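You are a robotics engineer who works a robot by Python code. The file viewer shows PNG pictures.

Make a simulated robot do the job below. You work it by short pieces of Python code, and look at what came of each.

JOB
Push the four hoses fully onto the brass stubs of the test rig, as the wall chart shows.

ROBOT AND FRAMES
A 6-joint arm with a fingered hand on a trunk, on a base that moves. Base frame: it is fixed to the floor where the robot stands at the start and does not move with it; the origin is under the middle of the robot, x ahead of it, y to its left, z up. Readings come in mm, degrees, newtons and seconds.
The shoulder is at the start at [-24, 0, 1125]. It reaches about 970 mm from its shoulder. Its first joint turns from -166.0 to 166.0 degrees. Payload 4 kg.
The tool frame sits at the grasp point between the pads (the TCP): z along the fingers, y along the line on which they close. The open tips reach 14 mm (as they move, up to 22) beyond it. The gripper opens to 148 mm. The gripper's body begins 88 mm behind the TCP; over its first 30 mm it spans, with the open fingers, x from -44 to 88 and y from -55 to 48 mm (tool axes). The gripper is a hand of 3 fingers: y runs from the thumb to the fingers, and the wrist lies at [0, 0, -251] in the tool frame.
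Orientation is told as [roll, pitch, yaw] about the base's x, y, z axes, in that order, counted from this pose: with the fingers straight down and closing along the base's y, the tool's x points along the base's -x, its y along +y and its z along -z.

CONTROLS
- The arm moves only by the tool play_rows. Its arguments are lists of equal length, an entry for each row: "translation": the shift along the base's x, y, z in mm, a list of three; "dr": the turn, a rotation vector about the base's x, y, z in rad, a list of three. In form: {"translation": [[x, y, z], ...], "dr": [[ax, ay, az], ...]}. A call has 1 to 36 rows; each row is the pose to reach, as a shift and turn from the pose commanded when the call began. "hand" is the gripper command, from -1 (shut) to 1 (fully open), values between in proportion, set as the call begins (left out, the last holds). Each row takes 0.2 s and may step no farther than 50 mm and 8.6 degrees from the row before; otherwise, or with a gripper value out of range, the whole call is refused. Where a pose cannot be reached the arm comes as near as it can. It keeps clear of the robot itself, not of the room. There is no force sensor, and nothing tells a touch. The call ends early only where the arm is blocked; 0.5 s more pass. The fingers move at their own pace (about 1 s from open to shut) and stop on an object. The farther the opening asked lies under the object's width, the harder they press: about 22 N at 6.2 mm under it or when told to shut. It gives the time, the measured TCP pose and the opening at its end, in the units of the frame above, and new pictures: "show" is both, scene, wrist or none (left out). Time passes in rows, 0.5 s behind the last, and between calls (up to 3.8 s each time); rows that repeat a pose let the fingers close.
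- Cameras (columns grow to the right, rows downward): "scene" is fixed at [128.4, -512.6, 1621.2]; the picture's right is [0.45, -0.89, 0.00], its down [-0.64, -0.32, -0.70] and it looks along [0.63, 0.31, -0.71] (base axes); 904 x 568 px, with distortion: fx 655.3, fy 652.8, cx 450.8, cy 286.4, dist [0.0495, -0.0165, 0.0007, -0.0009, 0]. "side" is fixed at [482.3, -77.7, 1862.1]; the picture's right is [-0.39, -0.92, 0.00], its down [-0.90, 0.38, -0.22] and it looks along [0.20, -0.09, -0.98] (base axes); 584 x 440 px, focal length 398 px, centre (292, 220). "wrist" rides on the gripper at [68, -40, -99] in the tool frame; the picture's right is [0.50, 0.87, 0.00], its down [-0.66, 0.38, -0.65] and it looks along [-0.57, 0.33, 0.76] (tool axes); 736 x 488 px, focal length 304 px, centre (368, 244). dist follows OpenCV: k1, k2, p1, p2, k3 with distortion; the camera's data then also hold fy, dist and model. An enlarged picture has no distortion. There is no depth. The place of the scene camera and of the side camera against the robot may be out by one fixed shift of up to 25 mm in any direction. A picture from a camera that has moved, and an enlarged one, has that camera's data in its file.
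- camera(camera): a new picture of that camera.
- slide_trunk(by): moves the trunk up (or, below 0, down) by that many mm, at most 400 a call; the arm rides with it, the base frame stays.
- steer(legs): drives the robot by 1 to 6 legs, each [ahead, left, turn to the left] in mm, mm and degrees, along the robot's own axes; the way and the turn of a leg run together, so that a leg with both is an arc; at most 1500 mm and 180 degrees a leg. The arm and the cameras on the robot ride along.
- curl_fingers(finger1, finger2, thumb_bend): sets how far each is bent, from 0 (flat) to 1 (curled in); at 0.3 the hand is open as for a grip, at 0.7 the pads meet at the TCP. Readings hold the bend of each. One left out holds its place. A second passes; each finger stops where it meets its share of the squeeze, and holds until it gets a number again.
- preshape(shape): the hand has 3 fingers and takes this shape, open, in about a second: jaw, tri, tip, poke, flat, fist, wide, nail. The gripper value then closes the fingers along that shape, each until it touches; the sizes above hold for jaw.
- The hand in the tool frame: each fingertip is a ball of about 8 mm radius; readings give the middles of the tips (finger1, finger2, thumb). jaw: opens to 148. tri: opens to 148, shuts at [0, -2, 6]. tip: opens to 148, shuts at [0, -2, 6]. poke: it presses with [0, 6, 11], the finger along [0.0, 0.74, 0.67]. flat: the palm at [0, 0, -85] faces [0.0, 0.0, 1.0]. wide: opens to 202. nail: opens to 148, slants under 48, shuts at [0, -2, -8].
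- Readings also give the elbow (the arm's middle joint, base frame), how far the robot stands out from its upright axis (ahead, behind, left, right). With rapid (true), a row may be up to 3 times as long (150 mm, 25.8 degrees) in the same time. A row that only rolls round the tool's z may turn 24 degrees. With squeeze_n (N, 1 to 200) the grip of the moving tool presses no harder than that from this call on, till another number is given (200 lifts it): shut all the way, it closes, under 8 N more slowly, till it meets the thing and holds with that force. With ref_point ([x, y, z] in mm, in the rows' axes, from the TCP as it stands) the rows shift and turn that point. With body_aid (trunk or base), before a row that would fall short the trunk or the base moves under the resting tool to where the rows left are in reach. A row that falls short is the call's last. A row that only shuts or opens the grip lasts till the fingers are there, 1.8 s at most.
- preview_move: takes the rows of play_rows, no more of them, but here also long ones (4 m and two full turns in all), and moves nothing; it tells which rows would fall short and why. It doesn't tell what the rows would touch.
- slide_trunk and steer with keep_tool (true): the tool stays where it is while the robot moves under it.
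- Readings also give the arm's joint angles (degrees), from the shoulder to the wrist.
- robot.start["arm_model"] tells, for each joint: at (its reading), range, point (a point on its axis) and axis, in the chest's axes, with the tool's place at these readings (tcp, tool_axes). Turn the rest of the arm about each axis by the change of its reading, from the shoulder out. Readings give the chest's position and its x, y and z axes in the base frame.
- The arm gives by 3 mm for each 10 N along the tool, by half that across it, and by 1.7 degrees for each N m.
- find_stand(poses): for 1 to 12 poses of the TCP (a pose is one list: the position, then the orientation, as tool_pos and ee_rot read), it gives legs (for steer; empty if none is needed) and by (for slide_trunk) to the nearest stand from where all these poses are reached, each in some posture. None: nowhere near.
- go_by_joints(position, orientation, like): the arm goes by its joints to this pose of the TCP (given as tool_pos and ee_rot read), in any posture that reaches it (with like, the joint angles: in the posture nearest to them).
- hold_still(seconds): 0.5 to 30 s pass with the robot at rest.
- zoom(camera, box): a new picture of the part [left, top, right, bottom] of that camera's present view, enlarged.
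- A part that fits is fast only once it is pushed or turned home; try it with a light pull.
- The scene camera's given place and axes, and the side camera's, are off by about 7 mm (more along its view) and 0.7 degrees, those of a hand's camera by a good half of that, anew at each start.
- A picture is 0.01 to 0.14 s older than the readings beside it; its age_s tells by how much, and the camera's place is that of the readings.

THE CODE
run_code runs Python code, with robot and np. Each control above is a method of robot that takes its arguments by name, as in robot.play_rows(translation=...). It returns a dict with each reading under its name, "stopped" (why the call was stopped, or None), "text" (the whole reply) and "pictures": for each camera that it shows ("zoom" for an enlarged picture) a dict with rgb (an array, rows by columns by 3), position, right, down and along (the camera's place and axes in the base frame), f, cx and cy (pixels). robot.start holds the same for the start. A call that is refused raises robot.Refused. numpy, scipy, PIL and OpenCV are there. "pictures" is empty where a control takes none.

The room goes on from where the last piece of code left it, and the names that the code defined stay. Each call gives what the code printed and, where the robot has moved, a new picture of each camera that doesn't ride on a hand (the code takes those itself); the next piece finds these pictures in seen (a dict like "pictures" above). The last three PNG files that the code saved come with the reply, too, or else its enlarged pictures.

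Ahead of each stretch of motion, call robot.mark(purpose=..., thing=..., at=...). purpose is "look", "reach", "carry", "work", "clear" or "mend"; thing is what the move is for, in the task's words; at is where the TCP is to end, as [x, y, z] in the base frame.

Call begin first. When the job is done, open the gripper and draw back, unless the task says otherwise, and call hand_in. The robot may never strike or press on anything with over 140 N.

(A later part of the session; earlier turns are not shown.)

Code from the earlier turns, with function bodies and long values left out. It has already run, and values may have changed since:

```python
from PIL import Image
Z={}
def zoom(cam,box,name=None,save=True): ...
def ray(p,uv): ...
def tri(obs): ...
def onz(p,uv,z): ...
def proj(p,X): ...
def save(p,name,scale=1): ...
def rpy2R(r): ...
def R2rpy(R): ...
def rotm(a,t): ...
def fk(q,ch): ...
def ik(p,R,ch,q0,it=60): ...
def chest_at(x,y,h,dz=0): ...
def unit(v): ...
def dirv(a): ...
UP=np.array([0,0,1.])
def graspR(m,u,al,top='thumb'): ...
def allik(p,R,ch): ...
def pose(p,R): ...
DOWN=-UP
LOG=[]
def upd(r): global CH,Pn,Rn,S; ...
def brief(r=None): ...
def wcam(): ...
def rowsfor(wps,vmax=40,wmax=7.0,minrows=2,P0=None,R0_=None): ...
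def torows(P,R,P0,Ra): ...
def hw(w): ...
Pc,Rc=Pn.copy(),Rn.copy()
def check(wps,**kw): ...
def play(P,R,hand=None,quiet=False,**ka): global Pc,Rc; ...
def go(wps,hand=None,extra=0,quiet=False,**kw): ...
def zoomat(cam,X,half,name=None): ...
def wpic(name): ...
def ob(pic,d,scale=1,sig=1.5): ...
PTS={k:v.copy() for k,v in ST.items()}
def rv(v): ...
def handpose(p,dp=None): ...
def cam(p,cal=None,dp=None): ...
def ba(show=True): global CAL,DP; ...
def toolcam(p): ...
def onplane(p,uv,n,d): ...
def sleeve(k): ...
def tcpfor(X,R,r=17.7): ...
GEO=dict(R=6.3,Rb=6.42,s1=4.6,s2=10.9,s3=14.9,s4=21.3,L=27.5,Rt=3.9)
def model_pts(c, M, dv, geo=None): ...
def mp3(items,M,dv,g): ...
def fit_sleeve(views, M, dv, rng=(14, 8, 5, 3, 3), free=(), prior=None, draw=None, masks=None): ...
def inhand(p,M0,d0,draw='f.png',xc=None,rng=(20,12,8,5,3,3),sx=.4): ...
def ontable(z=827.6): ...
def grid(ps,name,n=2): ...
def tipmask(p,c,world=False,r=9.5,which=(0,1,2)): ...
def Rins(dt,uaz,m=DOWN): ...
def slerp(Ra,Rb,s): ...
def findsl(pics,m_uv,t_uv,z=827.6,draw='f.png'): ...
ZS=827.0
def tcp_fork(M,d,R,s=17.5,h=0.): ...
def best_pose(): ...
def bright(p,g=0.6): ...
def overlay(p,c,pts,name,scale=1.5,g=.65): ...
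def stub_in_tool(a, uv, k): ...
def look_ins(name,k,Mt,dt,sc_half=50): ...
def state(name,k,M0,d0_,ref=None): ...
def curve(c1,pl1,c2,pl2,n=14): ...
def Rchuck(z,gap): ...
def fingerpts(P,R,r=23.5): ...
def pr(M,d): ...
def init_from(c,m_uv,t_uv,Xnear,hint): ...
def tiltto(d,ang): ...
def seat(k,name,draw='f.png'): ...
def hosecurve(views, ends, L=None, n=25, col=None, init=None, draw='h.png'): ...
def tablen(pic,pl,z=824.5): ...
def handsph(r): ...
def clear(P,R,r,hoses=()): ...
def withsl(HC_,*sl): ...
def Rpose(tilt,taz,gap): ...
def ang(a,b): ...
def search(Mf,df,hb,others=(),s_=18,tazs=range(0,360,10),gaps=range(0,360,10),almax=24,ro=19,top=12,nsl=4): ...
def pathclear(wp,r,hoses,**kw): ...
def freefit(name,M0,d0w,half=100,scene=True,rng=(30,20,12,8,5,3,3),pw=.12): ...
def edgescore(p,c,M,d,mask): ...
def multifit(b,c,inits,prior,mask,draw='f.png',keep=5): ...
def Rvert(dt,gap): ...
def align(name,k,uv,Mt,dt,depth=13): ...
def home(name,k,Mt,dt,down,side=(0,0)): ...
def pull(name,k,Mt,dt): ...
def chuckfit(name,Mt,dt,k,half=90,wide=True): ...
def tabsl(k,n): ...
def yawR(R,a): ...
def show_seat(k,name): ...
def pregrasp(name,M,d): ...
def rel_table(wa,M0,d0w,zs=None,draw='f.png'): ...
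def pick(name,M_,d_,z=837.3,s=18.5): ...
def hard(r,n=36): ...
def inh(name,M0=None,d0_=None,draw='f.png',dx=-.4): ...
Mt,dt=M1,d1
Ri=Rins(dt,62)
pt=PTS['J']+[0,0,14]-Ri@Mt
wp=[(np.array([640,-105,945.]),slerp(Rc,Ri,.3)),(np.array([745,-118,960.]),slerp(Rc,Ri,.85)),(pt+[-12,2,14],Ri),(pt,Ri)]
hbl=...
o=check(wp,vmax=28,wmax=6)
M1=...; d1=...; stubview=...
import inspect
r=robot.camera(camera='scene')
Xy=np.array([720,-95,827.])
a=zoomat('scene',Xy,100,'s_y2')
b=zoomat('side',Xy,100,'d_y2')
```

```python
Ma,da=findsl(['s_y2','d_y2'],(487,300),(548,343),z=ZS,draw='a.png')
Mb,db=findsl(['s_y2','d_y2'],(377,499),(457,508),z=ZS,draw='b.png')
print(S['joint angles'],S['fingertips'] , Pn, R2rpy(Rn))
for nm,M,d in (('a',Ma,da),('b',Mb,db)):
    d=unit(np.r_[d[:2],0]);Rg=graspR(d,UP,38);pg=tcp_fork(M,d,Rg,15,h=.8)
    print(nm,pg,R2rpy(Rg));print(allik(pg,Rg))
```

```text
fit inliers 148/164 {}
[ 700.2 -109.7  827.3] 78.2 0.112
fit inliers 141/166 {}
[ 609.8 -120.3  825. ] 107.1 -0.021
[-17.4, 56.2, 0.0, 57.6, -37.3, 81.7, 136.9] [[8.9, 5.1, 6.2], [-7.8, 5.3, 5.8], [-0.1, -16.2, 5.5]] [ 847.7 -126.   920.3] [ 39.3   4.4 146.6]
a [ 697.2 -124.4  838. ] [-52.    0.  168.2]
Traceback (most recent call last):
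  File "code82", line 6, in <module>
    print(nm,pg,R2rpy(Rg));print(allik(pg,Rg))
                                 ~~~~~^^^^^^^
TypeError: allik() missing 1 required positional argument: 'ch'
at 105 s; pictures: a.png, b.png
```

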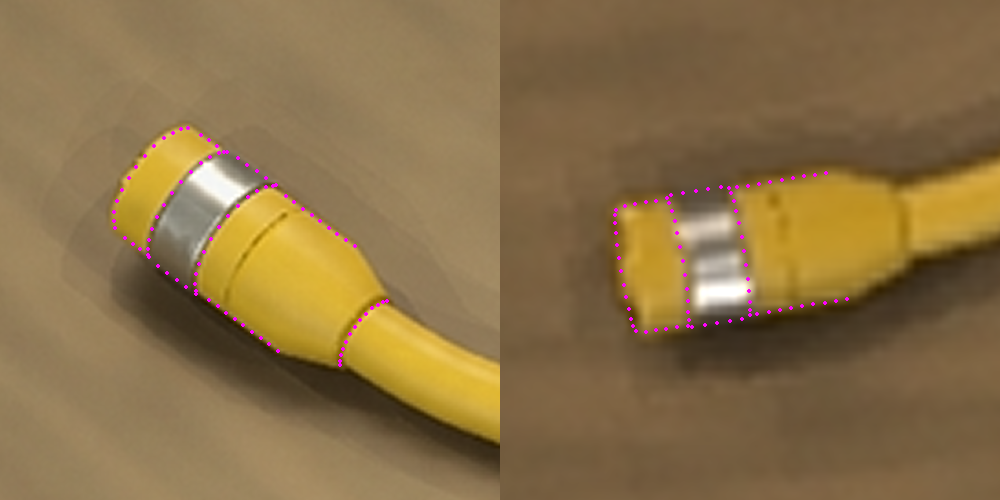

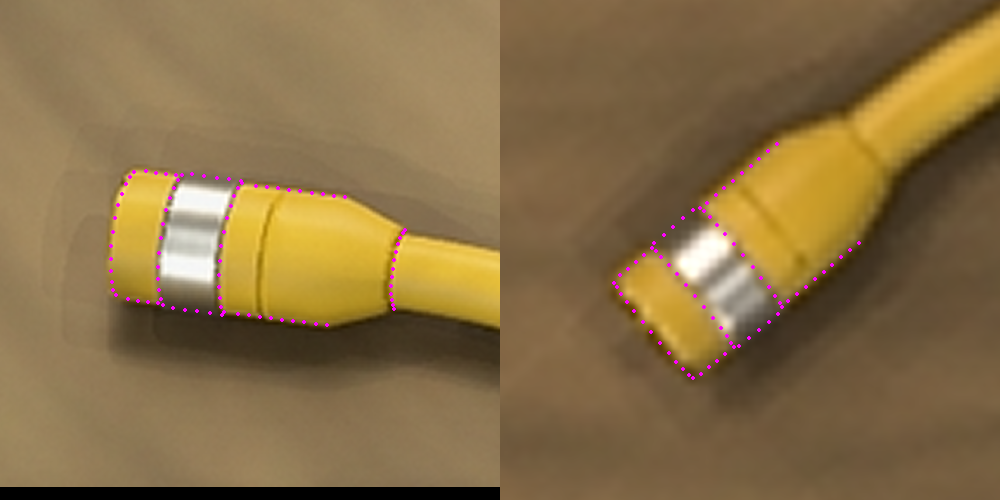

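```python
My,dy=Ma.copy(),unit(np.r_[da[:2],0]);My[2]=ZS
Rg=graspR(dy,UP,38);pg=tcp_fork(My,dy,Rg,15,h=.8)
print(pg)
wp=[(Pc+[-35,-3,12],slerp(Rc,Rg,.18)),(np.r_[pg[:2]+[45,-4],915],slerp(Rc,Rg,.62)),(np.r_[pg[:2]+[4,0],873],slerp(Rc,Rg,.97)),(pg+[0,0,15],Rg)]
check(wp,vmax=30,wmax=7);pathclear(wp,16,[hbl],vmax=30,wmax=7)
# the chuck's tips, as they read when the blue one was pushed
for l in LOG[::6]: 
    t=np.array(l['fingertips']);print(l['time'],t.round(1).tolist(),l.get('bend') or [l.get(k) for k in l if 'bend' in k])
```

```text
[ 697.2 -124.4  838. ]
rows 15 min [-16.5  31.8  62.2 -35.9  47.   24.6   0. ] max [ 22.   53.1  99.2  49.6  78.2 136.2   0.2] end [22.  50.6 94.  49.6 70.7 24.6  0.2] maxstep [ 4.   5.6  7.7 10.6  7.2 13.3  0.2]
[[ 22  27  34  42  50  56  61  65  70  70  62  52  39  25  13]
 [ 41  48  59  65  72  83  94 107 117 127 136 145 154 161 164]]
0.0 [[70.6, 41.1, 6.2], [-70.7, 41.2, 6.1], [-0.9, -81.2, 6.6]] [0.3, 0.3, 0.3]
11.5 [[9.8, 2.2, 4.4], [-9.2, 0.6, 4.1], [0.0, 0.7, 1.1]] [0.7, 0.71, 0.75]
19.9 [[14.1, 9.7, 6.5], [-15.4, 7.7, 7.0], [0.6, -20.1, 4.8]] [0.65, 0.64, 0.63]
26.1 [[14.3, 8.1, 6.2], [-14.8, 7.8, 6.5], [0.6, -20.1, 4.8]] [0.66, 0.65, 0.63]
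39.0 [[12.2, 7.4, 7.0], [-11.2, 5.9, 6.2], [0.5, -16.5, 5.8]] [0.67, 0.67, 0.65]
50.3 [[11.9, 9.3, 5.9], [-12.8, 9.8, 6.8], [0.5, -16.5, 5.8]] [0.66, 0.66, 0.65]
62.2 [[11.3, 5.8, 5.4], [-9.0, 5.3, 5.0], [-0.6, -11.1, 5.0]] [0.68, 0.69, 0.67]
74.6 [[18.2, 10.0, 6.0], [-17.3, 9.6, 5.9], [-0.5, -20.1, 5.9]] [0.63, 0.64, 0.64]
83.4 [[9.8, 7.0, 4.8], [-9.1, 7.0, 4.8], [-0.3, -6.3, 3.8]] [0.68, 0.69, 0.68]
94.7 [[14.5, 10.3, 4.2], [-14.2, 10.1, 3.9], [0.3, -15.7, 4.9]] [0.65, 0.65, 0.66]
104.6 [[8.9, 5.1, 6.2], [-7.8, 5.3, 5.8], [-0.1, -16.2, 5.5]] [0.69, 0.69, 0.66]
at 105 s; pictures: none, as the robot has not moved
```

```python
robot.mark(purpose='mend',thing='yellow hose',at=[float(x) for x in pg])
go(wp,hand=hw(17.5),vmax=30,wmax=7)
M_,d_=pregrasp('y20',My,dy)
```

```text
t 108.0 stop None pos [698.0, -125.5, 850.9] rot [-51.9, 0.3, 167.9] w 16.7 bend [0.65, 0.65, 0.66] 
 tips [[13.8, 9.2, 5.5], [-15.3, 9.0, 6.6], [0.0, -16.8, 6.0]] q [21.9, 50.7, 0.0, 94.2, 50.1, 70.2, 24.2] base [276.1, 26.4, -19.0]
 meas-cmd [ 0.8 -1.1 -2.1] [-0.2 -0.3 -0.3] fk-cmd [ 1.4  0.2 -1.8]
scores [658, 658, 658, 658, 658]
fit inliers 54/59 {}
tool [-2.4  9.  25.5] [-0.031, -0.687, 0.726] lateral -1.1 world [ 699.1 -110.2  828.2] vs [ 700.2 -109.7  827. ] az 79.7
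at 108 s; pictures: scene, side, a.png, f.png
```

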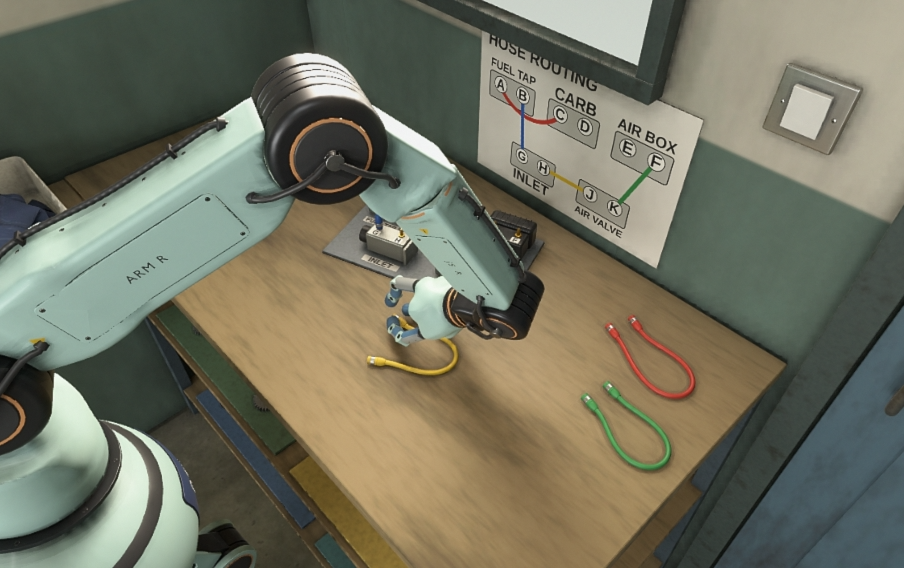

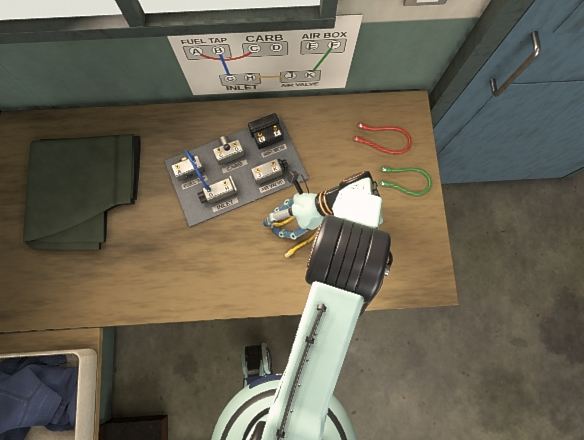

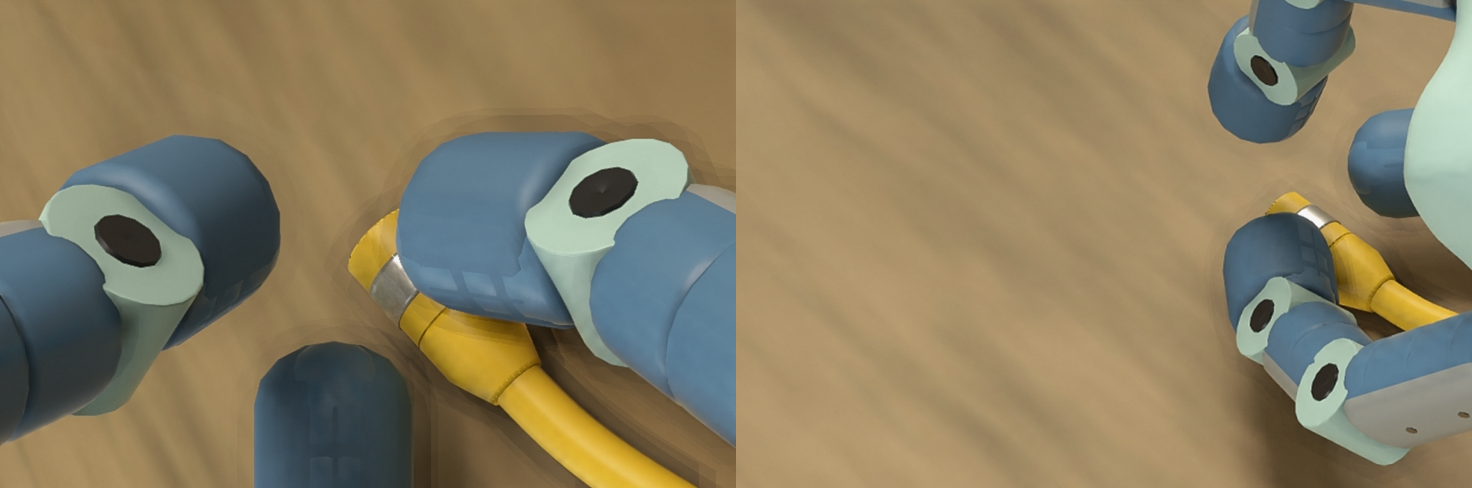

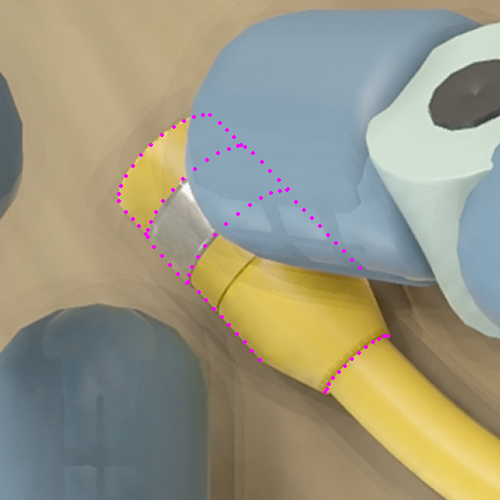

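```python
for l in LOG:
    p=np.array(l['tool_pos'])
    if p[2]<858:
        t=np.array(l['fingertips']);R=rpy2R(l['ee_rot']);ch=(np.array(l['chest position']),np.array(l['chest axes']).T)
        pf=fk(np.array(l['joint angles']),ch)[0]
        print(l['time'],p,'fkz %.1f'%pf[2],'tipz',((p+pf)/2+t[:2]@R.T)[:,2].round(1),t[:2].round(1).tolist(),[l.get(k) for k in l if 'bend' in k][0], np.round(l['ee_rot'],0))
for k in Z:
    if k.startswith('w') and 'Pc' in Z[k] and Z[k]['Pc'][2]<858: print(k,Z[k]['t'],Z[k]['Pc'])
```

```text
8.6 [606.1 149.8 843.7] fkz 843.3 tipz [831.7 832.3] [[17.7, 10.3, 5.9], [-18.1, 9.8, 5.8]] [0.63, 0.63, 0.63] [-52.  -0. -86.]
9.7 [609.5 149.8 839.7] fkz 839.5 tipz [828.3 828.8] [[18.1, 10.3, 5.0], [-18.9, 8.7, 6.5]] [0.64, 0.63, 0.63] [-52.  -0. -86.]
11.5 [610.  149.9 839.7] fkz 839.5 tipz [835.1 836.6] [[9.8, 2.2, 4.4], [-9.2, 0.6, 4.1]] [0.7, 0.71, 0.75] [-52.  -0. -86.]
13.3 [608.7 149.  838.1] fkz 839.2 tipz [828.1 827.9] [[17.0, 8.9, 5.7], [-18.6, 9.1, 5.9]] [0.64, 0.64, 0.63] [-52.  -0. -86.]
14.7 [609.2 149.2 838.2] fkz 838.6 tipz [828.  828.2] [[12.2, 6.7, 8.3], [-12.6, 7.2, 7.4]] [0.66, 0.65, 0.63] [-52.  -0. -86.]
17.6 [604.8 148.6 839.2] fkz 838.6 tipz [829.5 828.4] [[17.5, 8.0, 5.1], [-17.4, 8.4, 6.3]] [0.64, 0.64, 0.63] [-52.   0. -86.]
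18.5 [604.4 148.6 839. ] fkz 838.7 tipz [828.8 829.2] [[15.8, 8.2, 5.8], [-14.9, 6.9, 6.9]] [0.65, 0.65, 0.63] [-52.   0. -86.]
19.9 [603.  148.9 844.5] fkz 845.6 tipz [833.4 834.7] [[14.1, 9.7, 6.5], [-15.4, 7.7, 7.0]] [0.65, 0.64, 0.63] [-52.   0. -86.]
20.7 [601.9 149.  840.2] fkz 841.3 tipz [829.1 830.4] [[14.1, 9.7, 6.5], [-15.4, 7.7, 7.0]] [0.65, 0.64, 0.63] [-52.   0. -86.]
21.8 [601.9 149.1 840. ] fkz 841.3 tipz [834.4 832.4] [[8.5, 3.2, 6.0], [-12.7, 4.9, 7.2]] [0.7, 0.66, 0.63] [-52.   0. -86.]
23.1 [602.2 150.7 849.3] fkz 848.7 tipz [841.1 839.8] [[6.3, 5.1, 6.3], [-12.7, 5.1, 8.4]] [0.7, 0.66, 0.63] [-52.   0. -86.]
24.0 [602.6 149.2 841.2] fkz 841.3 tipz [834.6 833.3] [[7.7, 3.8, 6.0], [-11.3, 4.1, 7.7]] [0.69, 0.67, 0.63] [-52.   0. -86.]
25.1 [602.5 149.2 841.4] fkz 841.4 tipz [831.2 831.3] [[14.3, 8.1, 6.2], [-14.8, 7.8, 6.5]] [0.66, 0.65, 0.63] [-52.   0. -86.]
26.1 [605.9 148.2 838.7] fkz 839.3 tipz [828.8 828.8] [[14.3, 8.1, 6.2], [-14.8, 7.8, 6.5]] [0.66, 0.65, 0.63] [-52.   0. -86.]
27.2 [606.2 148.1 839.2] fkz 839.6 tipz [832.9 828.2] [[8.6, 3.0, 6.8], [-13.2, 6.6, 9.7]] [0.69, 0.65, 0.63] [-52.   0. -86.]
36.8 [714.5 148.4 854.3] fkz 853.7 tipz [843.1 844.2] [[13.5, 9.2, 5.9], [-14.4, 8.2, 5.5]] [0.65, 0.65, 0.65] [ -52.   -0. -113.]
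38.0 [719.2 148.8 838.9] fkz 838.4 tipz [828.5 829.6] [[14.3, 7.8, 6.4], [-13.4, 6.4, 6.5]] [0.66, 0.66, 0.65] [ -52.   -0. -113.]
39.0 [718.8 148.9 838.4] fkz 837.8 tipz [827.9 829.7] [[12.2, 7.4, 7.0], [-11.2, 5.9, 6.2]] [0.67, 0.67, 0.65] [ -52.   -0. -113.]
39.4 [718.1 149.2 836.8] fkz 837.8 tipz [829.6 829. ] [[11.8, 5.6, 5.3], [-12.3, 6.3, 5.4]] [0.67, 0.67, 0.65] [ -52.   -0. -113.]
40.7 [717.6 149.8 836.2] fkz 837.2 tipz [828.4 827.8] [[11.8, 4.9, 7.1], [-12.3, 5.5, 7.4]] [0.67, 0.67, 0.65] [ -52.   -0. -113.]
91.5 [ 607.4 -102.7  853. ] fkz 852.4 tipz [843.3 842.3] [[14.2, 7.4, 5.9], [-14.1, 8.3, 6.3]] [0.65, 0.65, 0.66] [-52.   0. 128.]
92.8 [ 604.1 -105.1  837.2] fkz 838.6 tipz [828.5 827.4] [[14.2, 7.4, 5.9], [-14.1, 8.3, 6.3]] [0.66, 0.66, 0.66] [-52.   0. 128.]
93.7 [ 603.8 -105.3  837.3] fkz 838.3 tipz [829.5 828.9] [[10.6, 4.8, 7.4], [-11.1, 4.6, 8.4]] [0.67, 0.67, 0.66] [-52.   0. 128.]
94.7 [ 605.6 -104.8  837.5] fkz 838.9 tipz [827.5 827.8] [[14.5, 10.3, 4.2], [-14.2, 10.1, 3.9]] [0.65, 0.65, 0.66] [-52.   0. 128.]
95.3 [ 607.  -102.   835.3] fkz 835.8 tipz [828.7 828.4] [[13.6, 4.8, 5.1], [-12.8, 5.3, 4.7]] [0.68, 0.68, 0.66] [-52.   0. 128.]
96.3 [ 606.3 -102.9  837.6] fkz 837.1 tipz [829.3 829.3] [[11.5, 4.3, 7.6], [-11.5, 5.1, 6.5]] [0.67, 0.67, 0.66] [-52.   0. 128.]
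97.4 [ 608.9 -101.3  838. ] fkz 838.0 tipz [828.7 828.2] [[15.3, 8.1, 4.8], [-16.2, 7.9, 5.8]] [0.65, 0.65, 0.66] [-52.   0. 128.]
98.4 [ 607.2 -102.   838.6] fkz 838.0 tipz [828.5 829.2] [[11.1, 5.1, 9.5], [-11.6, 5.1, 8.2]] [0.66, 0.67, 0.66] [-52.   0. 128.]
108.0 [ 698.  -125.5  850.9] fkz 851.2 tipz [840.5 839.8] [[13.8, 9.2, 5.5], [-15.3, 9.0, 6.6]] [0.65, 0.65, 0.66] [-52.   0. 168.]
w4 8.6 [605.8 149.  843.8]
w4_b 8.6 [605.8 149.  843.8]
w5_b 11.5 [608.1 149.3 839.6]
w6_b 14.7 [608.6 149.3 838.1]
w8_a 17.6 [602.9 149.1 838.1]
w8_b 18.5 [602.9 149.1 838.1]
w8_c 19.9 [602.9 149.1 846.1]
w8_d 19.9 [602.9 149.1 846.1]
w9_a 20.7 [602.9 149.1 841. ]
w9_b 21.8 [602.9 149.1 841. ]
w9_c 23.1 [602.9 149.1 849. ]
w9_d 23.1 [602.9 149.1 849. ]
w10_a 26.1 [606.  147.2 839. ]
w10_b 27.2 [606.  147.2 839. ]
w14 36.8 [717.4 148.8 854. ]
w15a 38.0 [718.8 148.3 838. ]
w15b 39.0 [718.8 148.3 838. ]
w16a 40.7 [718.8 148.3 836.7]
w41 91.5 [ 605.9 -103.7  852. ]
w42 93.7 [ 604.4 -105.   837.3]
w43 96.3 [ 606.8 -103.1  834.9]
w44a 97.4 [ 609.3 -101.2  836.8]
w44 98.4 [ 609.3 -101.2  836.8]
wy20 108.0 [ 697.2 -124.4  853. ]
at 108 s; pictures: none, as the robot has not moved
```

```python
def tipsz():
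    t=np.array(S['fingertips']);return (best_pose()+t[:2]@Rn.T)[:,2].round(1)
pm=np.array(S['fingertips'])[:2].mean(0);pm=np.array([pm[0]*.5,8.5,6.]);sh=Rn@(M_-15*d_-pm);p=Pc+sh;p[2]=839.8;print(sh,p)
robot.mark(purpose='reach',thing='yellow hose',at=[float(x) for x in p])
go([(p+[0,0,5],Rc),(p,Rc)],vmax=6);print(tipsz(),best_pose())
a=zoomat('wrist',Pn+Rn@[0,0,10],100,'wy21');grid([a,Z['w15a']],'a.png')
Mi,di=inh('wy21',None,d_)
```

```text
[ -1.5   0.4 -13.8] [ 695.7 -124.   839.8]
t 109.0 stop None pos [696.1, -123.4, 838.8] rot [-52.1, 0.2, 168.2] w 16.8 bend [0.65, 0.65, 0.66] 
 tips [[14.1, 7.8, 5.9], [-14.4, 7.9, 6.3], [0.0, -16.8, 6.0]] q [21.8, 52.4, 0.0, 93.6, 50.2, 69.9, 23.5] base [276.1, 26.4, -19.0]
 meas-cmd [ 0.4  0.6 -1. ] [ 0.1 -0.2 -0. ] fk-cmd [ 0.8  1.9 -1.3]
[828.9 828.5] [ 696.3 -122.8  838.6]
scores [542, 400, 374, 368, 356]
fit inliers 102/115 {}
mouth [-0.2 -0.2 18.4] alpha 50.0 side 1.2 s 14.1 e 4.3 half 14.3
at 109 s; pictures: scene, side, a.png, f.png
```

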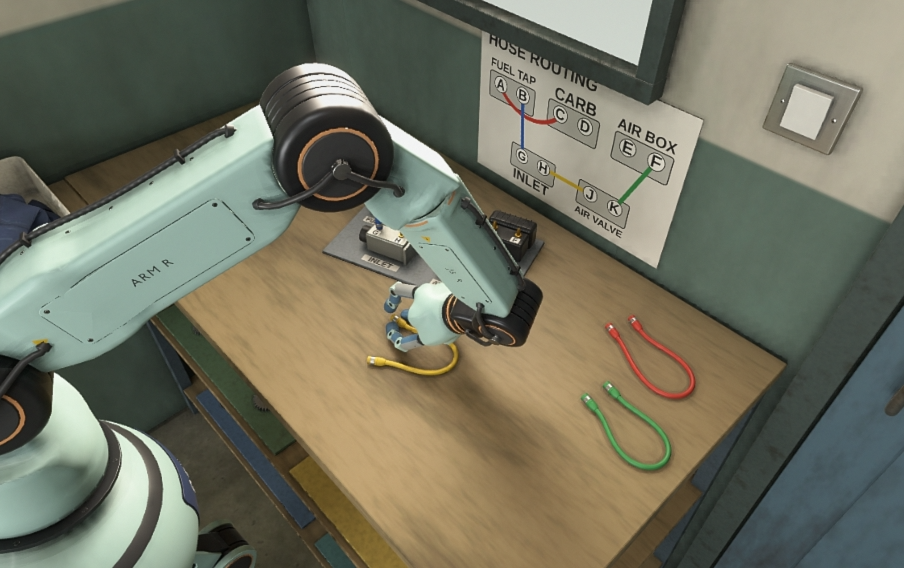

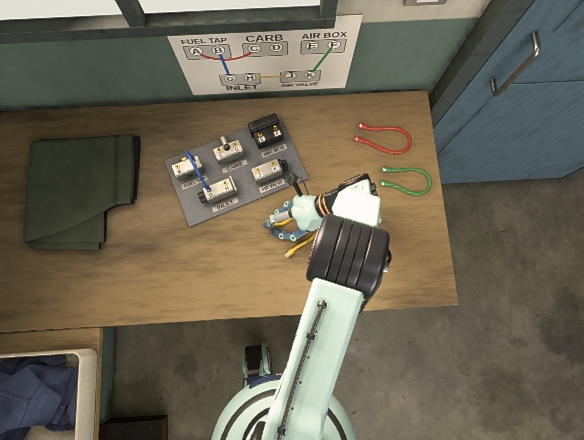

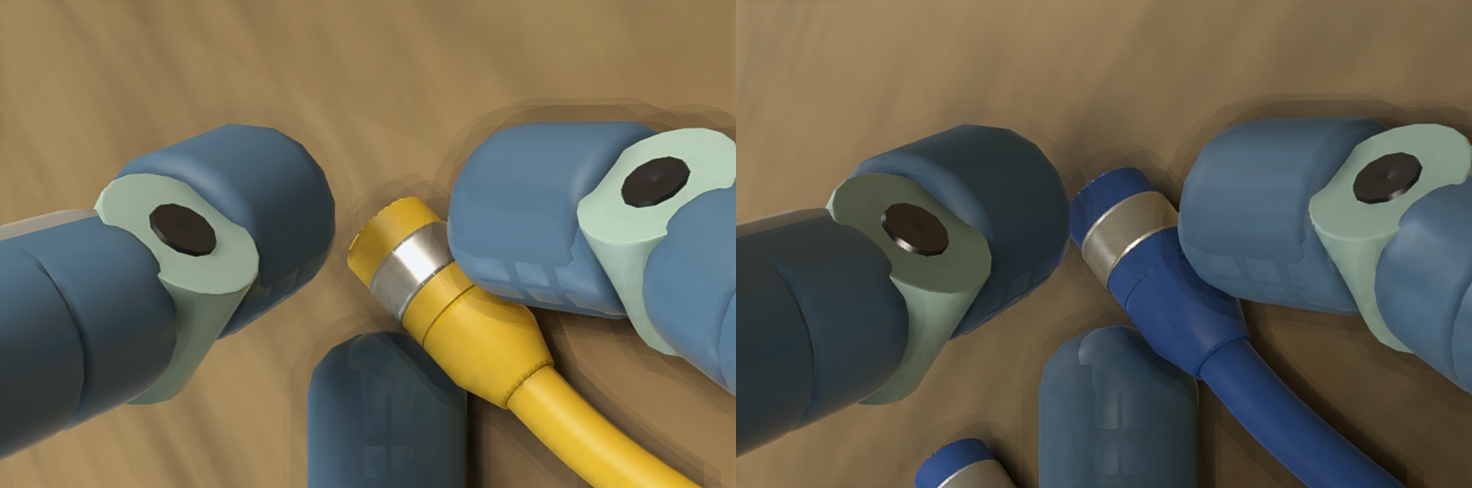

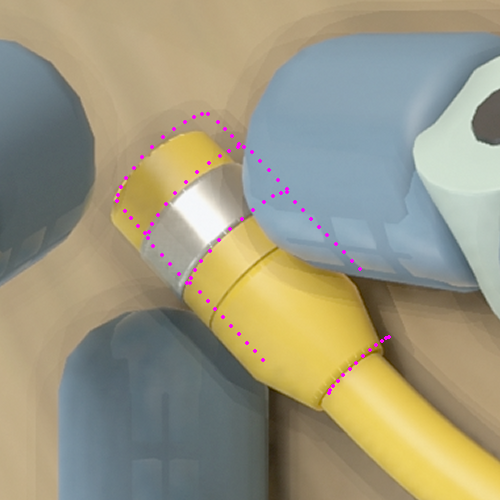

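```python
M2,d2=rel_table(Z['wy21'],My,dy);pm=np.array(S['fingertips'])[:2].mean(0)
sp=(M2-pm)@d2;Q=M2-sp*d2;print(M2,d2.round(3).tolist(),'s',sp,'Q-pm',Q-pm,Rn@(Q-pm))
```

```text
scores [753, 750, 744, 744, 743]
fit inliers 54/62 {}
[-1.4 -0.  16.6] [-0.056, -0.683, 0.729] s 13.103957875526019 Q-pm [-0.5  1.1  1. ] [-0.5  0.2 -1.5]
at 109 s; pictures: f.png
```

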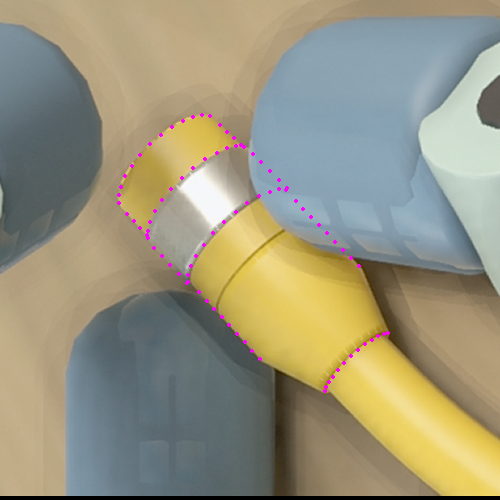

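```python
upd(robot.curl_fingers(finger1=0.678,finger2=0.678));brief();print(tipsz())
a=zoomat('wrist',Pn+Rn@[0,0,10],100,'wy22');grid([a,Z['w15b']],'a.png')
```

```text
t 110.3 stop None pos [696.2, -123.3, 838.8] rot [-52.1, 0.3, 168.1] w 12.8 bend [0.67, 0.68, 0.66] 
 tips [[12.9, 8.4, 4.7], [-10.6, 4.8, 5.1], [0.0, -16.8, 6.0]] q [21.8, 52.3, 0.0, 93.6, 50.2, 69.9, 23.5] base [276.1, 26.4, -19.0]
[829.6 832.1]
at 110 s; pictures: scene, side, a.png
```

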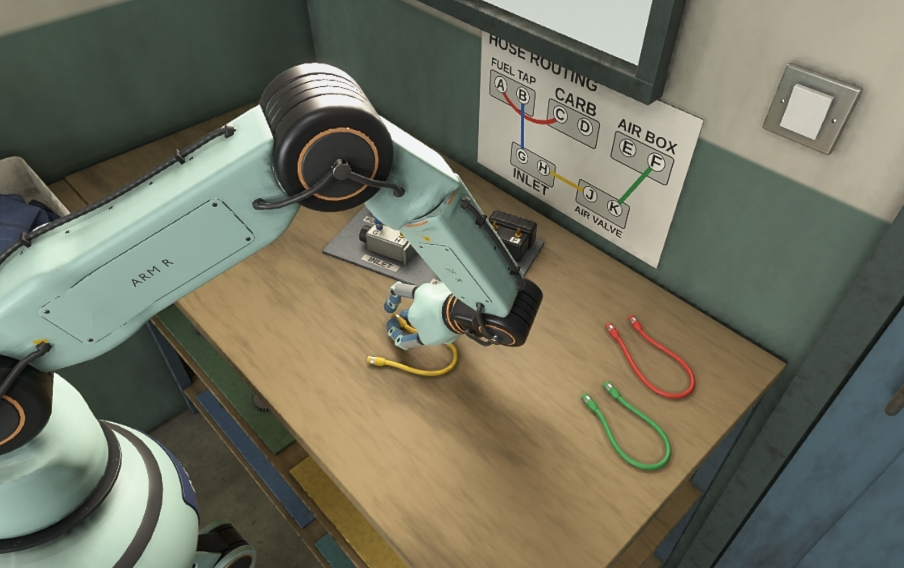

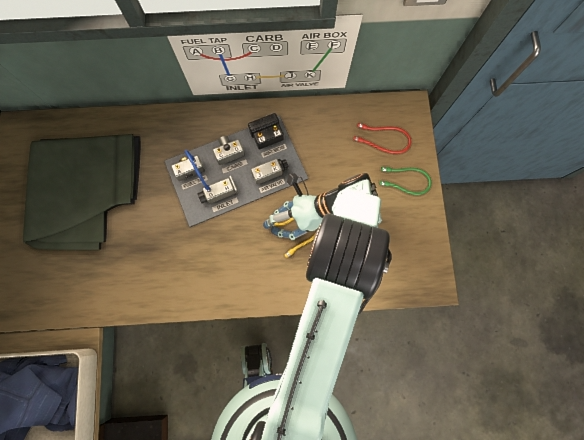

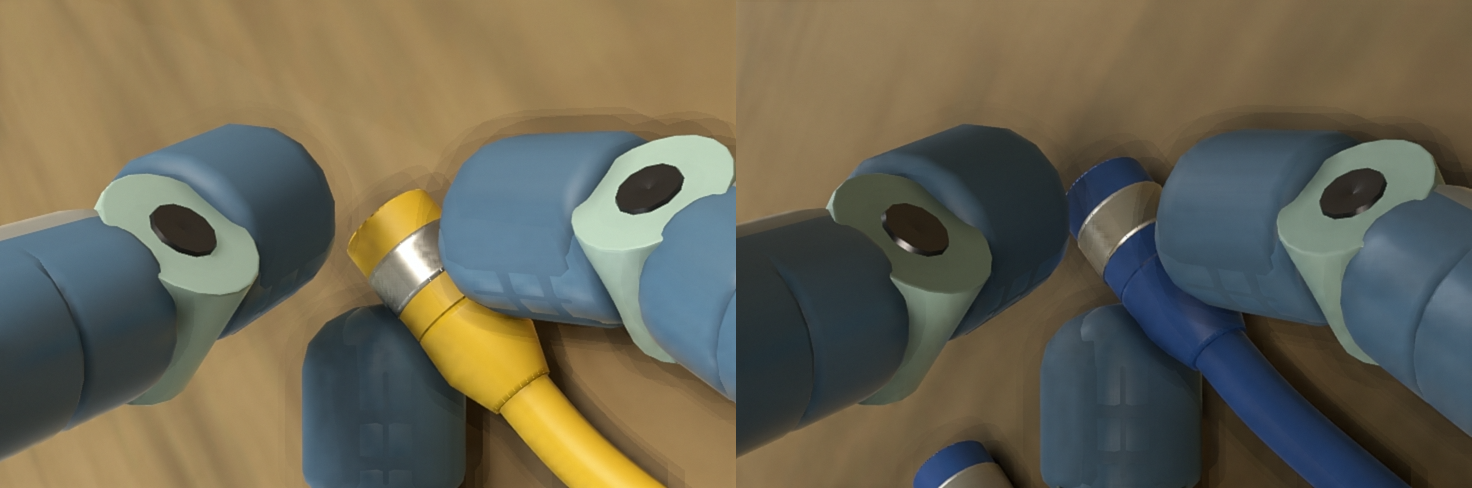

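```python
play([Pc-[0,0,1.4]],[Rc]);print(tipsz())
upd(robot.curl_fingers(finger1=0.69,finger2=0.69));brief();print(tipsz())
a=zoomat('wrist',Pn+Rn@[0,0,10],100,'wy23');grid([a,Z['w16a']],'a.png')
def inh(name,M0=None,d0_=None,draw='f.png',dx=-.4,srng=(11,23.5),arng=9):
    wa=zoomat('wrist',Pn+Rn@[0,0,10],100,name);c=toolcam(wa);tips=wa['tips'];pm=(tips[0]+tips[1])/2
    def pr(M,d):
        Q=M+((pm-M)@d)*d;return hard([(Q[0]-pm[0]-dx)/.25,(d[0]+.012)/.03])
    a0=np.degrees(np.arctan2(-d0_[1],d0_[2]));inits=[]
    for a in a0+np.arange(-arng,arng+.1,3):
      for sx in (-.06,-.012,.04):
        d=unit([sx,-np.sin(np.radians(a)),np.cos(np.radians(a))]);n=unit(np.cross(d,[1,0,0]))
        inits+=[(pm+[dx,0,0]+s*d+e*n,d) for s in np.arange(srng[0],srng[1],.7) for e in np.arange(-2,6.1,.7)]
    M,d=multifit(wa,c,inits,pr,tipmask(wa,c,which=(0,2),r=9),draw=draw)
    sp=(M-pm)@d;Q=M-sp*d;n=unit(np.cross(d,[1,0,0]))
    print('mouth',M,'alpha %.1f side %.1f s %.1f e %.1f half %.1f'%(np.degrees(np.arctan2(-d[1],d[2])),np.degrees(np.arcsin(d[0])),sp,(Q-pm)@n,np.linalg.norm(tips[0]-tips[1])/2))
    return M,d
Mi,di=inh('wy23',None,d2)
```

```text
t 110.7 stop None pos [696.1, -124.6, 839.9] rot [-52.1, 0.2, 168.1] w 12.8 bend [0.67, 0.68, 0.66] 
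 tips [[12.9, 8.4, 4.7], [-10.6, 4.8, 5.1], [0.0, -16.8, 6.0]] q [21.9, 52.4, 0.0, 93.4, 50.2, 70.0, 23.6] base [276.1, 26.4, -19.0]
 meas-cmd [ 0.4 -0.6  1.5] [ 0.1 -0.2 -0.1] fk-cmd [1.6 0.2 0.7]
[830.  832.5]
t 112.0 stop None pos [696.3, -124.6, 840.1] rot [-52.1, 0.3, 168.1] w 11.1 bend [0.66, 0.66, 0.66] 
 tips [[13.0, 6.0, 8.8], [-11.9, 5.5, 7.5], [0.0, -16.8, 6.0]] q [21.9, 52.4, 0.0, 93.4, 50.2, 70.0, 23.6] base [276.1, 26.4, -19.0]
[829.6 830.6]
scores [780, 780, 779, 779, 779]
fit inliers 126/135 {}
mouth [-1.  -0.3 18.2] alpha 42.1 side -5.7 s 11.6 e 2.2 half 12.5
at 113 s; pictures: scene, side, a.png, f.png
```

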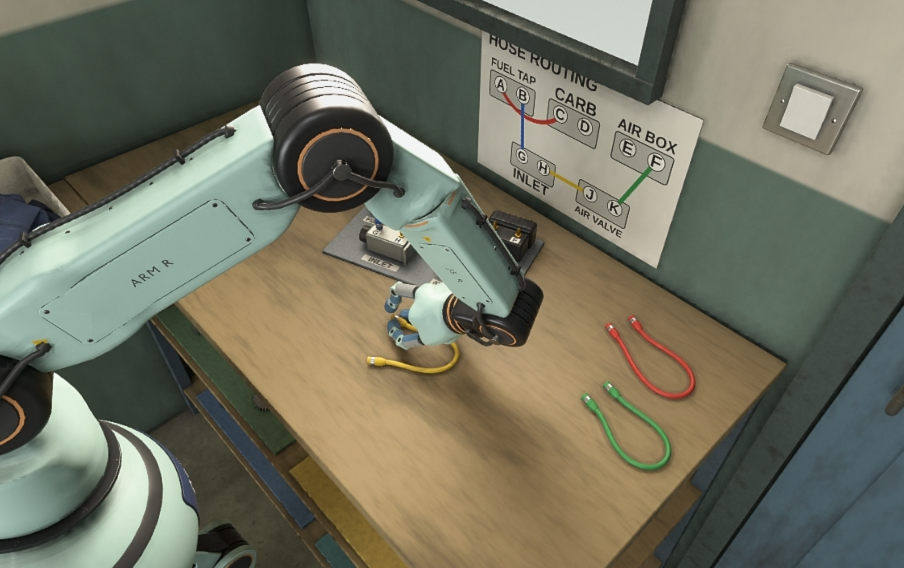

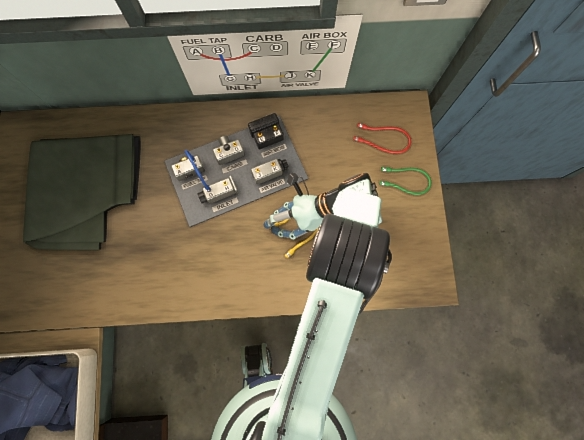

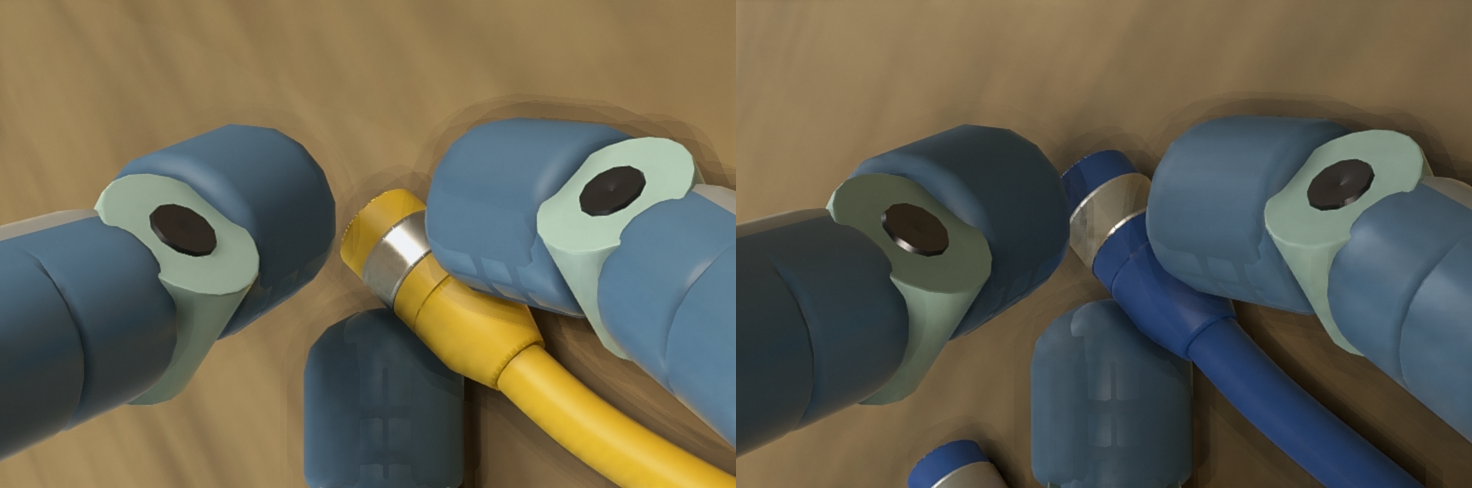

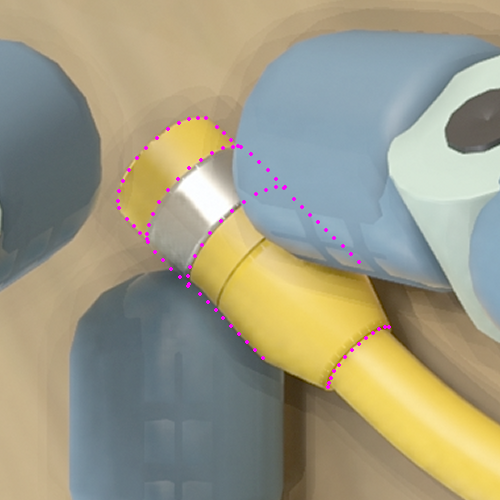

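```python
robot.mark(purpose='carry',thing='yellow hose',at=[float(x) for x in PTS['J']+[0,0,14]])
p=Pc.copy();play([p+UP*h for h in (1,2.5,5,10,17,25,33)],[Rc]*7)
Mi,di=inh('wy24',None,di,srng=(9,20),arng=15);grid([Z['wy24'],Z['w16b']],'a.png')
```

```text
t 114.5 stop None pos [696.7, -123.0, 872.6] rot [-52.1, 0.3, 168.1] w 16.1 bend [0.67, 0.7, 0.66] 
 tips [[10.6, 11.6, 3.4], [-8.1, 3.1, 6.0], [0.1, -16.2, 6.4]] q [22.1, 48.0, 0.0, 95.4, 49.4, 71.5, 25.4] base [276.1, 26.4, -19.0]
 meas-cmd [1.  1.  1.2] [ 0.  -0.3 -0.1] fk-cmd [0.7 0.5 1.4]
scores [123, 122, 118, 113, 87]
fit inliers 84/84 {}
mouth [ 0.6  6.4 22. ] alpha 26.1 side -1.0 s 16.0 e 6.7 half 10.4
at 115 s; pictures: scene, side, f.png, a.png
```

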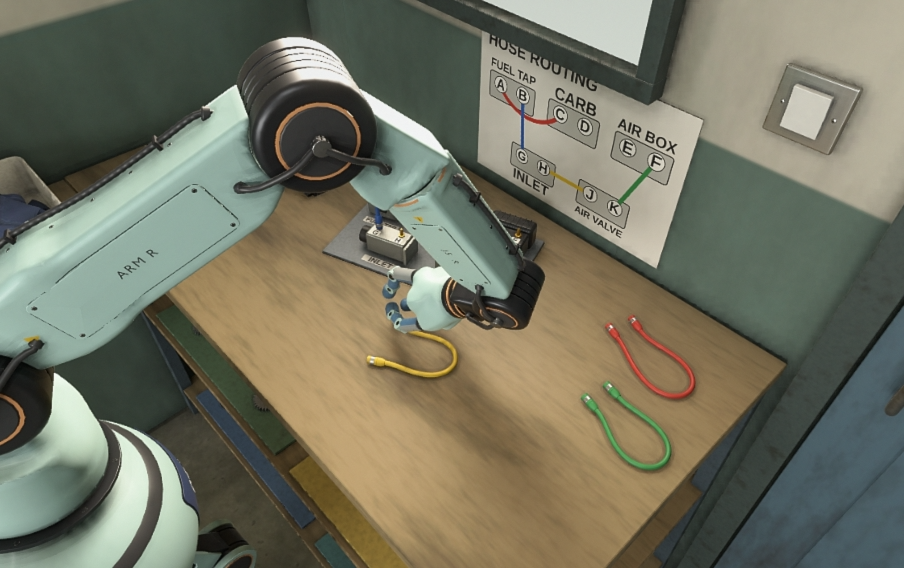

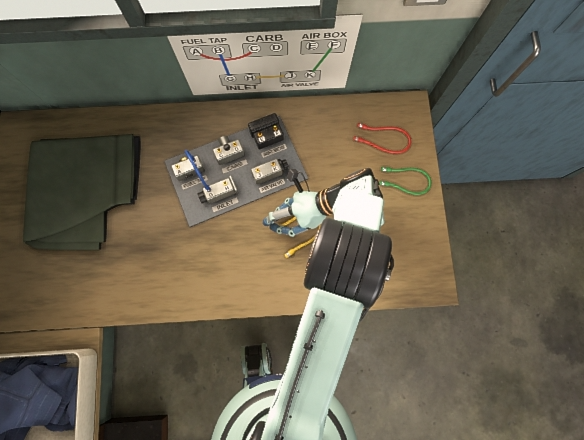

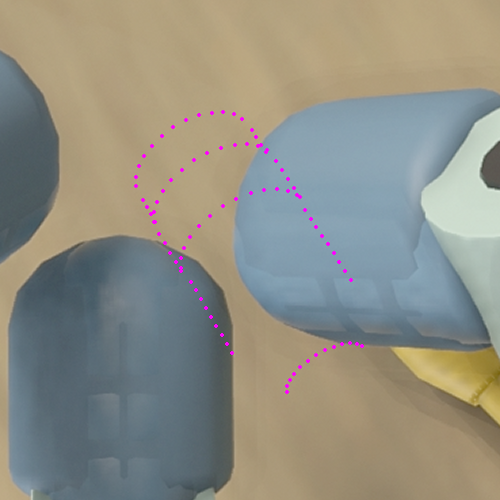

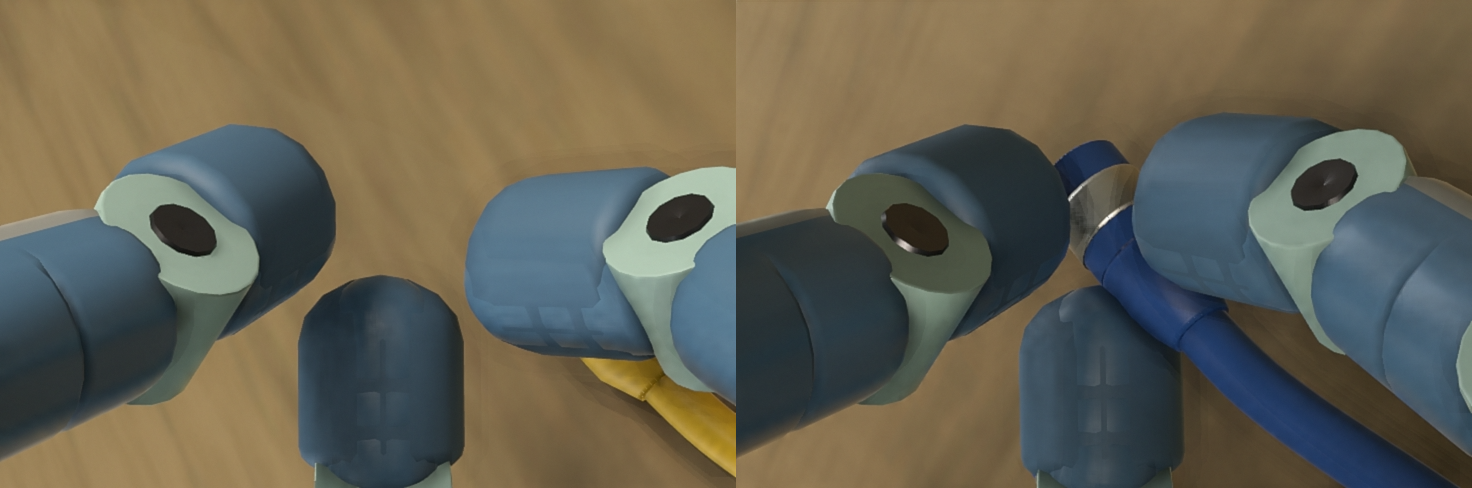

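```python
r=robot.camera(camera='wrist');print(r['text'])
Image.fromarray(np.array(r['pictures']['wrist']['rgb']).astype(np.uint8)).resize((1104,732),Image.LANCZOS).save('a.png')
q=zoomat('scene',np.array([690,-130,850.]),70,'s_y3');save(q,'b.png')
for l in LOG:
    if l['time']>38: print(l['time'],np.round(l['tool_pos'],1).tolist(),np.array(l['fingertips']).round(1).tolist(),[l.get(k) for k in l if 'bend' in k][0])
```

```text
taken
39.0 [718.8, 148.9, 838.4] [[12.2, 7.4, 7.0], [-11.2, 5.9, 6.2], [0.5, -16.5, 5.8]] [0.67, 0.67, 0.65]
39.4 [718.1, 149.2, 836.8] [[11.8, 5.6, 5.3], [-12.3, 6.3, 5.4], [0.5, -16.5, 5.8]] [0.67, 0.67, 0.65]
40.7 [717.6, 149.8, 836.2] [[11.8, 4.9, 7.1], [-12.3, 5.5, 7.4], [0.5, -16.5, 5.8]] [0.67, 0.67, 0.65]
42.4 [718.5, 148.6, 862.0] [[12.2, 2.9, 6.9], [-11.4, 3.3, 6.7], [0.5, -16.5, 5.8]] [0.67, 0.68, 0.65]
46.3 [919.8, 16.1, 946.0] [[11.5, 2.4, 7.2], [-11.4, 3.3, 6.7], [0.5, -16.5, 5.8]] [0.68, 0.68, 0.65]
48.6 [921.6, 14.3, 910.5] [[11.5, 2.4, 7.2], [-11.4, 3.3, 6.7], [0.5, -16.5, 5.8]] [0.68, 0.68, 0.65]
50.3 [920.2, 15.7, 895.9] [[11.9, 9.3, 5.9], [-12.8, 9.8, 6.8], [0.5, -16.5, 5.8]] [0.66, 0.66, 0.65]
52.0 [921.1, 16.4, 896.0] [[3.2, 3.4, 5.3], [-12.8, -0.9, 8.5], [0.5, -16.5, 5.8]] [0.71, 0.67, 0.65]
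53.6 [920.9, 15.5, 895.7] [[19.7, 10.8, 6.4], [-21.5, 12.1, 5.7], [0.2, -22.6, 5.8]] [0.62, 0.61, 0.62]
56.7 [924.9, -5.6, 899.9] [[19.7, 10.8, 6.4], [-20.0, 11.7, 5.8], [0.2, -22.6, 5.8]] [0.62, 0.62, 0.62]
58.4 [924.3, -9.2, 895.5] [[19.7, 10.8, 6.4], [-20.0, 11.7, 5.8], [0.2, -22.6, 5.8]] [0.62, 0.62, 0.62]
59.9 [924.5, -8.7, 895.2] [[11.3, 5.8, 5.4], [-8.5, 4.8, 5.0], [0.4, -12.0, 5.8]] [0.68, 0.7, 0.67]
62.2 [925.2, 7.5, 900.4] [[11.3, 5.8, 5.4], [-9.0, 5.3, 5.0], [-0.6, -11.1, 5.0]] [0.68, 0.69, 0.67]
64.1 [925.6, 8.2, 894.9] [[11.2, 6.0, 5.7], [-7.2, 5.0, 4.2], [-0.1, -9.6, 5.2]] [0.68, 0.7, 0.67]
65.9 [925.5, 8.7, 888.1] [[11.2, 6.8, 5.6], [-8.2, 6.1, 3.7], [-0.1, -8.8, 4.0]] [0.68, 0.7, 0.68]
66.6 [925.7, 10.0, 888.4] [[11.2, 6.8, 5.6], [-7.9, 6.0, 4.6], [-0.1, -8.8, 4.0]] [0.68, 0.7, 0.68]
68.1 [926.1, 8.3, 888.4] [[11.2, 6.8, 5.6], [-8.0, 4.4, 5.2], [-0.8, -10.0, 3.9]] [0.68, 0.7, 0.68]
69.8 [922.2, 42.9, 916.3] [[22.0, 11.8, 5.9], [-22.3, 13.9, 6.2], [0.2, -24.8, 5.5]] [0.61, 0.6, 0.61]
74.6 [886.0, -30.5, 880.9] [[18.2, 10.0, 6.0], [-17.3, 9.6, 5.9], [-0.5, -20.1, 5.9]] [0.63, 0.64, 0.64]
75.9 [893.9, -25.3, 864.6] [[18.2, 10.0, 6.0], [-17.3, 9.6, 5.9], [-0.5, -20.1, 5.9]] [0.63, 0.64, 0.64]
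76.5 [895.0, -22.3, 863.0] [[18.2, 10.0, 6.0], [-17.3, 9.6, 5.9], [-0.5, -20.1, 5.9]] [0.63, 0.64, 0.64]
77.8 [894.8, -22.3, 863.0] [[10.6, 5.4, 4.9], [-10.1, 6.1, 5.5], [0.3, -9.9, 4.7]] [0.68, 0.68, 0.68]
79.9 [835.3, -6.1, 909.0] [[10.4, 4.5, 5.1], [-9.1, 5.1, 4.8], [0.2, -9.4, 4.8]] [0.69, 0.69, 0.68]
82.0 [836.4, -5.1, 896.1] [[9.6, 6.1, 5.1], [-9.0, 6.2, 5.0], [0.3, -8.0, 4.0]] [0.68, 0.69, 0.68]
83.4 [835.1, -4.4, 886.8] [[9.8, 7.0, 4.8], [-9.1, 7.0, 4.8], [-0.3, -6.3, 3.8]] [0.68, 0.69, 0.68]
84.3 [835.0, -3.7, 889.3] [[9.1, 7.1, 4.6], [-10.3, 5.8, 4.8], [-0.7, -7.2, 5.2]] [0.69, 0.69, 0.69]
86.5 [776.8, -24.5, 936.4] [[19.5, 11.6, 6.0], [-18.9, 11.1, 6.4], [0.6, -21.9, 6.1]] [0.62, 0.62, 0.63]
91.5 [607.4, -102.7, 853.0] [[14.2, 7.4, 5.9], [-14.1, 8.3, 6.3], [0.3, -15.7, 4.9]] [0.65, 0.65, 0.66]
92.8 [604.1, -105.1, 837.2] [[14.2, 7.4, 5.9], [-14.1, 8.3, 6.3], [0.3, -15.7, 4.9]] [0.66, 0.66, 0.66]
93.7 [603.8, -105.3, 837.3] [[10.6, 4.8, 7.4], [-11.1, 4.6, 8.4], [0.3, -15.7, 4.9]] [0.67, 0.67, 0.66]
94.7 [605.6, -104.8, 837.5] [[14.5, 10.3, 4.2], [-14.2, 10.1, 3.9], [0.3, -15.7, 4.9]] [0.65, 0.65, 0.66]
95.3 [607.0, -102.0, 835.3] [[13.6, 4.8, 5.1], [-12.8, 5.3, 4.7], [0.3, -15.7, 4.9]] [0.68, 0.68, 0.66]
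96.3 [606.3, -102.9, 837.6] [[11.5, 4.3, 7.6], [-11.5, 5.1, 6.5], [0.3, -15.7, 4.9]] [0.67, 0.67, 0.66]
97.4 [608.9, -101.3, 838.0] [[15.3, 8.1, 4.8], [-16.2, 7.9, 5.8], [-0.7, -16.7, 5.5]] [0.65, 0.65, 0.66]
98.4 [607.2, -102.0, 838.6] [[11.1, 5.1, 9.5], [-11.6, 5.1, 8.2], [-0.1, -16.2, 5.5]] [0.66, 0.67, 0.66]
100.0 [608.2, -100.3, 866.5] [[10.6, 6.2, 9.0], [-11.3, 5.7, 8.9], [-0.1, -16.2, 5.5]] [0.66, 0.66, 0.66]
104.6 [847.7, -126.0, 920.3] [[8.9, 5.1, 6.2], [-7.8, 5.3, 5.8], [-0.1, -16.2, 5.5]] [0.69, 0.69, 0.66]
108.0 [698.0, -125.5, 850.9] [[13.8, 9.2, 5.5], [-15.3, 9.0, 6.6], [0.0, -16.8, 6.0]] [0.65, 0.65, 0.66]
109.0 [696.1, -123.4, 838.8] [[14.1, 7.8, 5.9], [-14.4, 7.9, 6.3], [0.0, -16.8, 6.0]] [0.65, 0.65, 0.66]
110.3 [696.2, -123.3, 838.8] [[12.9, 8.4, 4.7], [-10.6, 4.8, 5.1], [0.0, -16.8, 6.0]] [0.67, 0.68, 0.66]
110.7 [696.1, -124.6, 839.9] [[12.9, 8.4, 4.7], [-10.6, 4.8, 5.1], [0.0, -16.8, 6.0]] [0.67, 0.68, 0.66]
112.0 [696.3, -124.6, 840.1] [[13.0, 6.0, 8.8], [-11.9, 5.5, 7.5], [0.0, -16.8, 6.0]] [0.66, 0.66, 0.66]
114.5 [696.7, -123.0, 872.6] [[10.6, 11.6, 3.4], [-8.1, 3.1, 6.0], [0.1, -16.2, 6.4]] [0.67, 0.7, 0.66]
at 115 s; pictures: a.png, b.png
```

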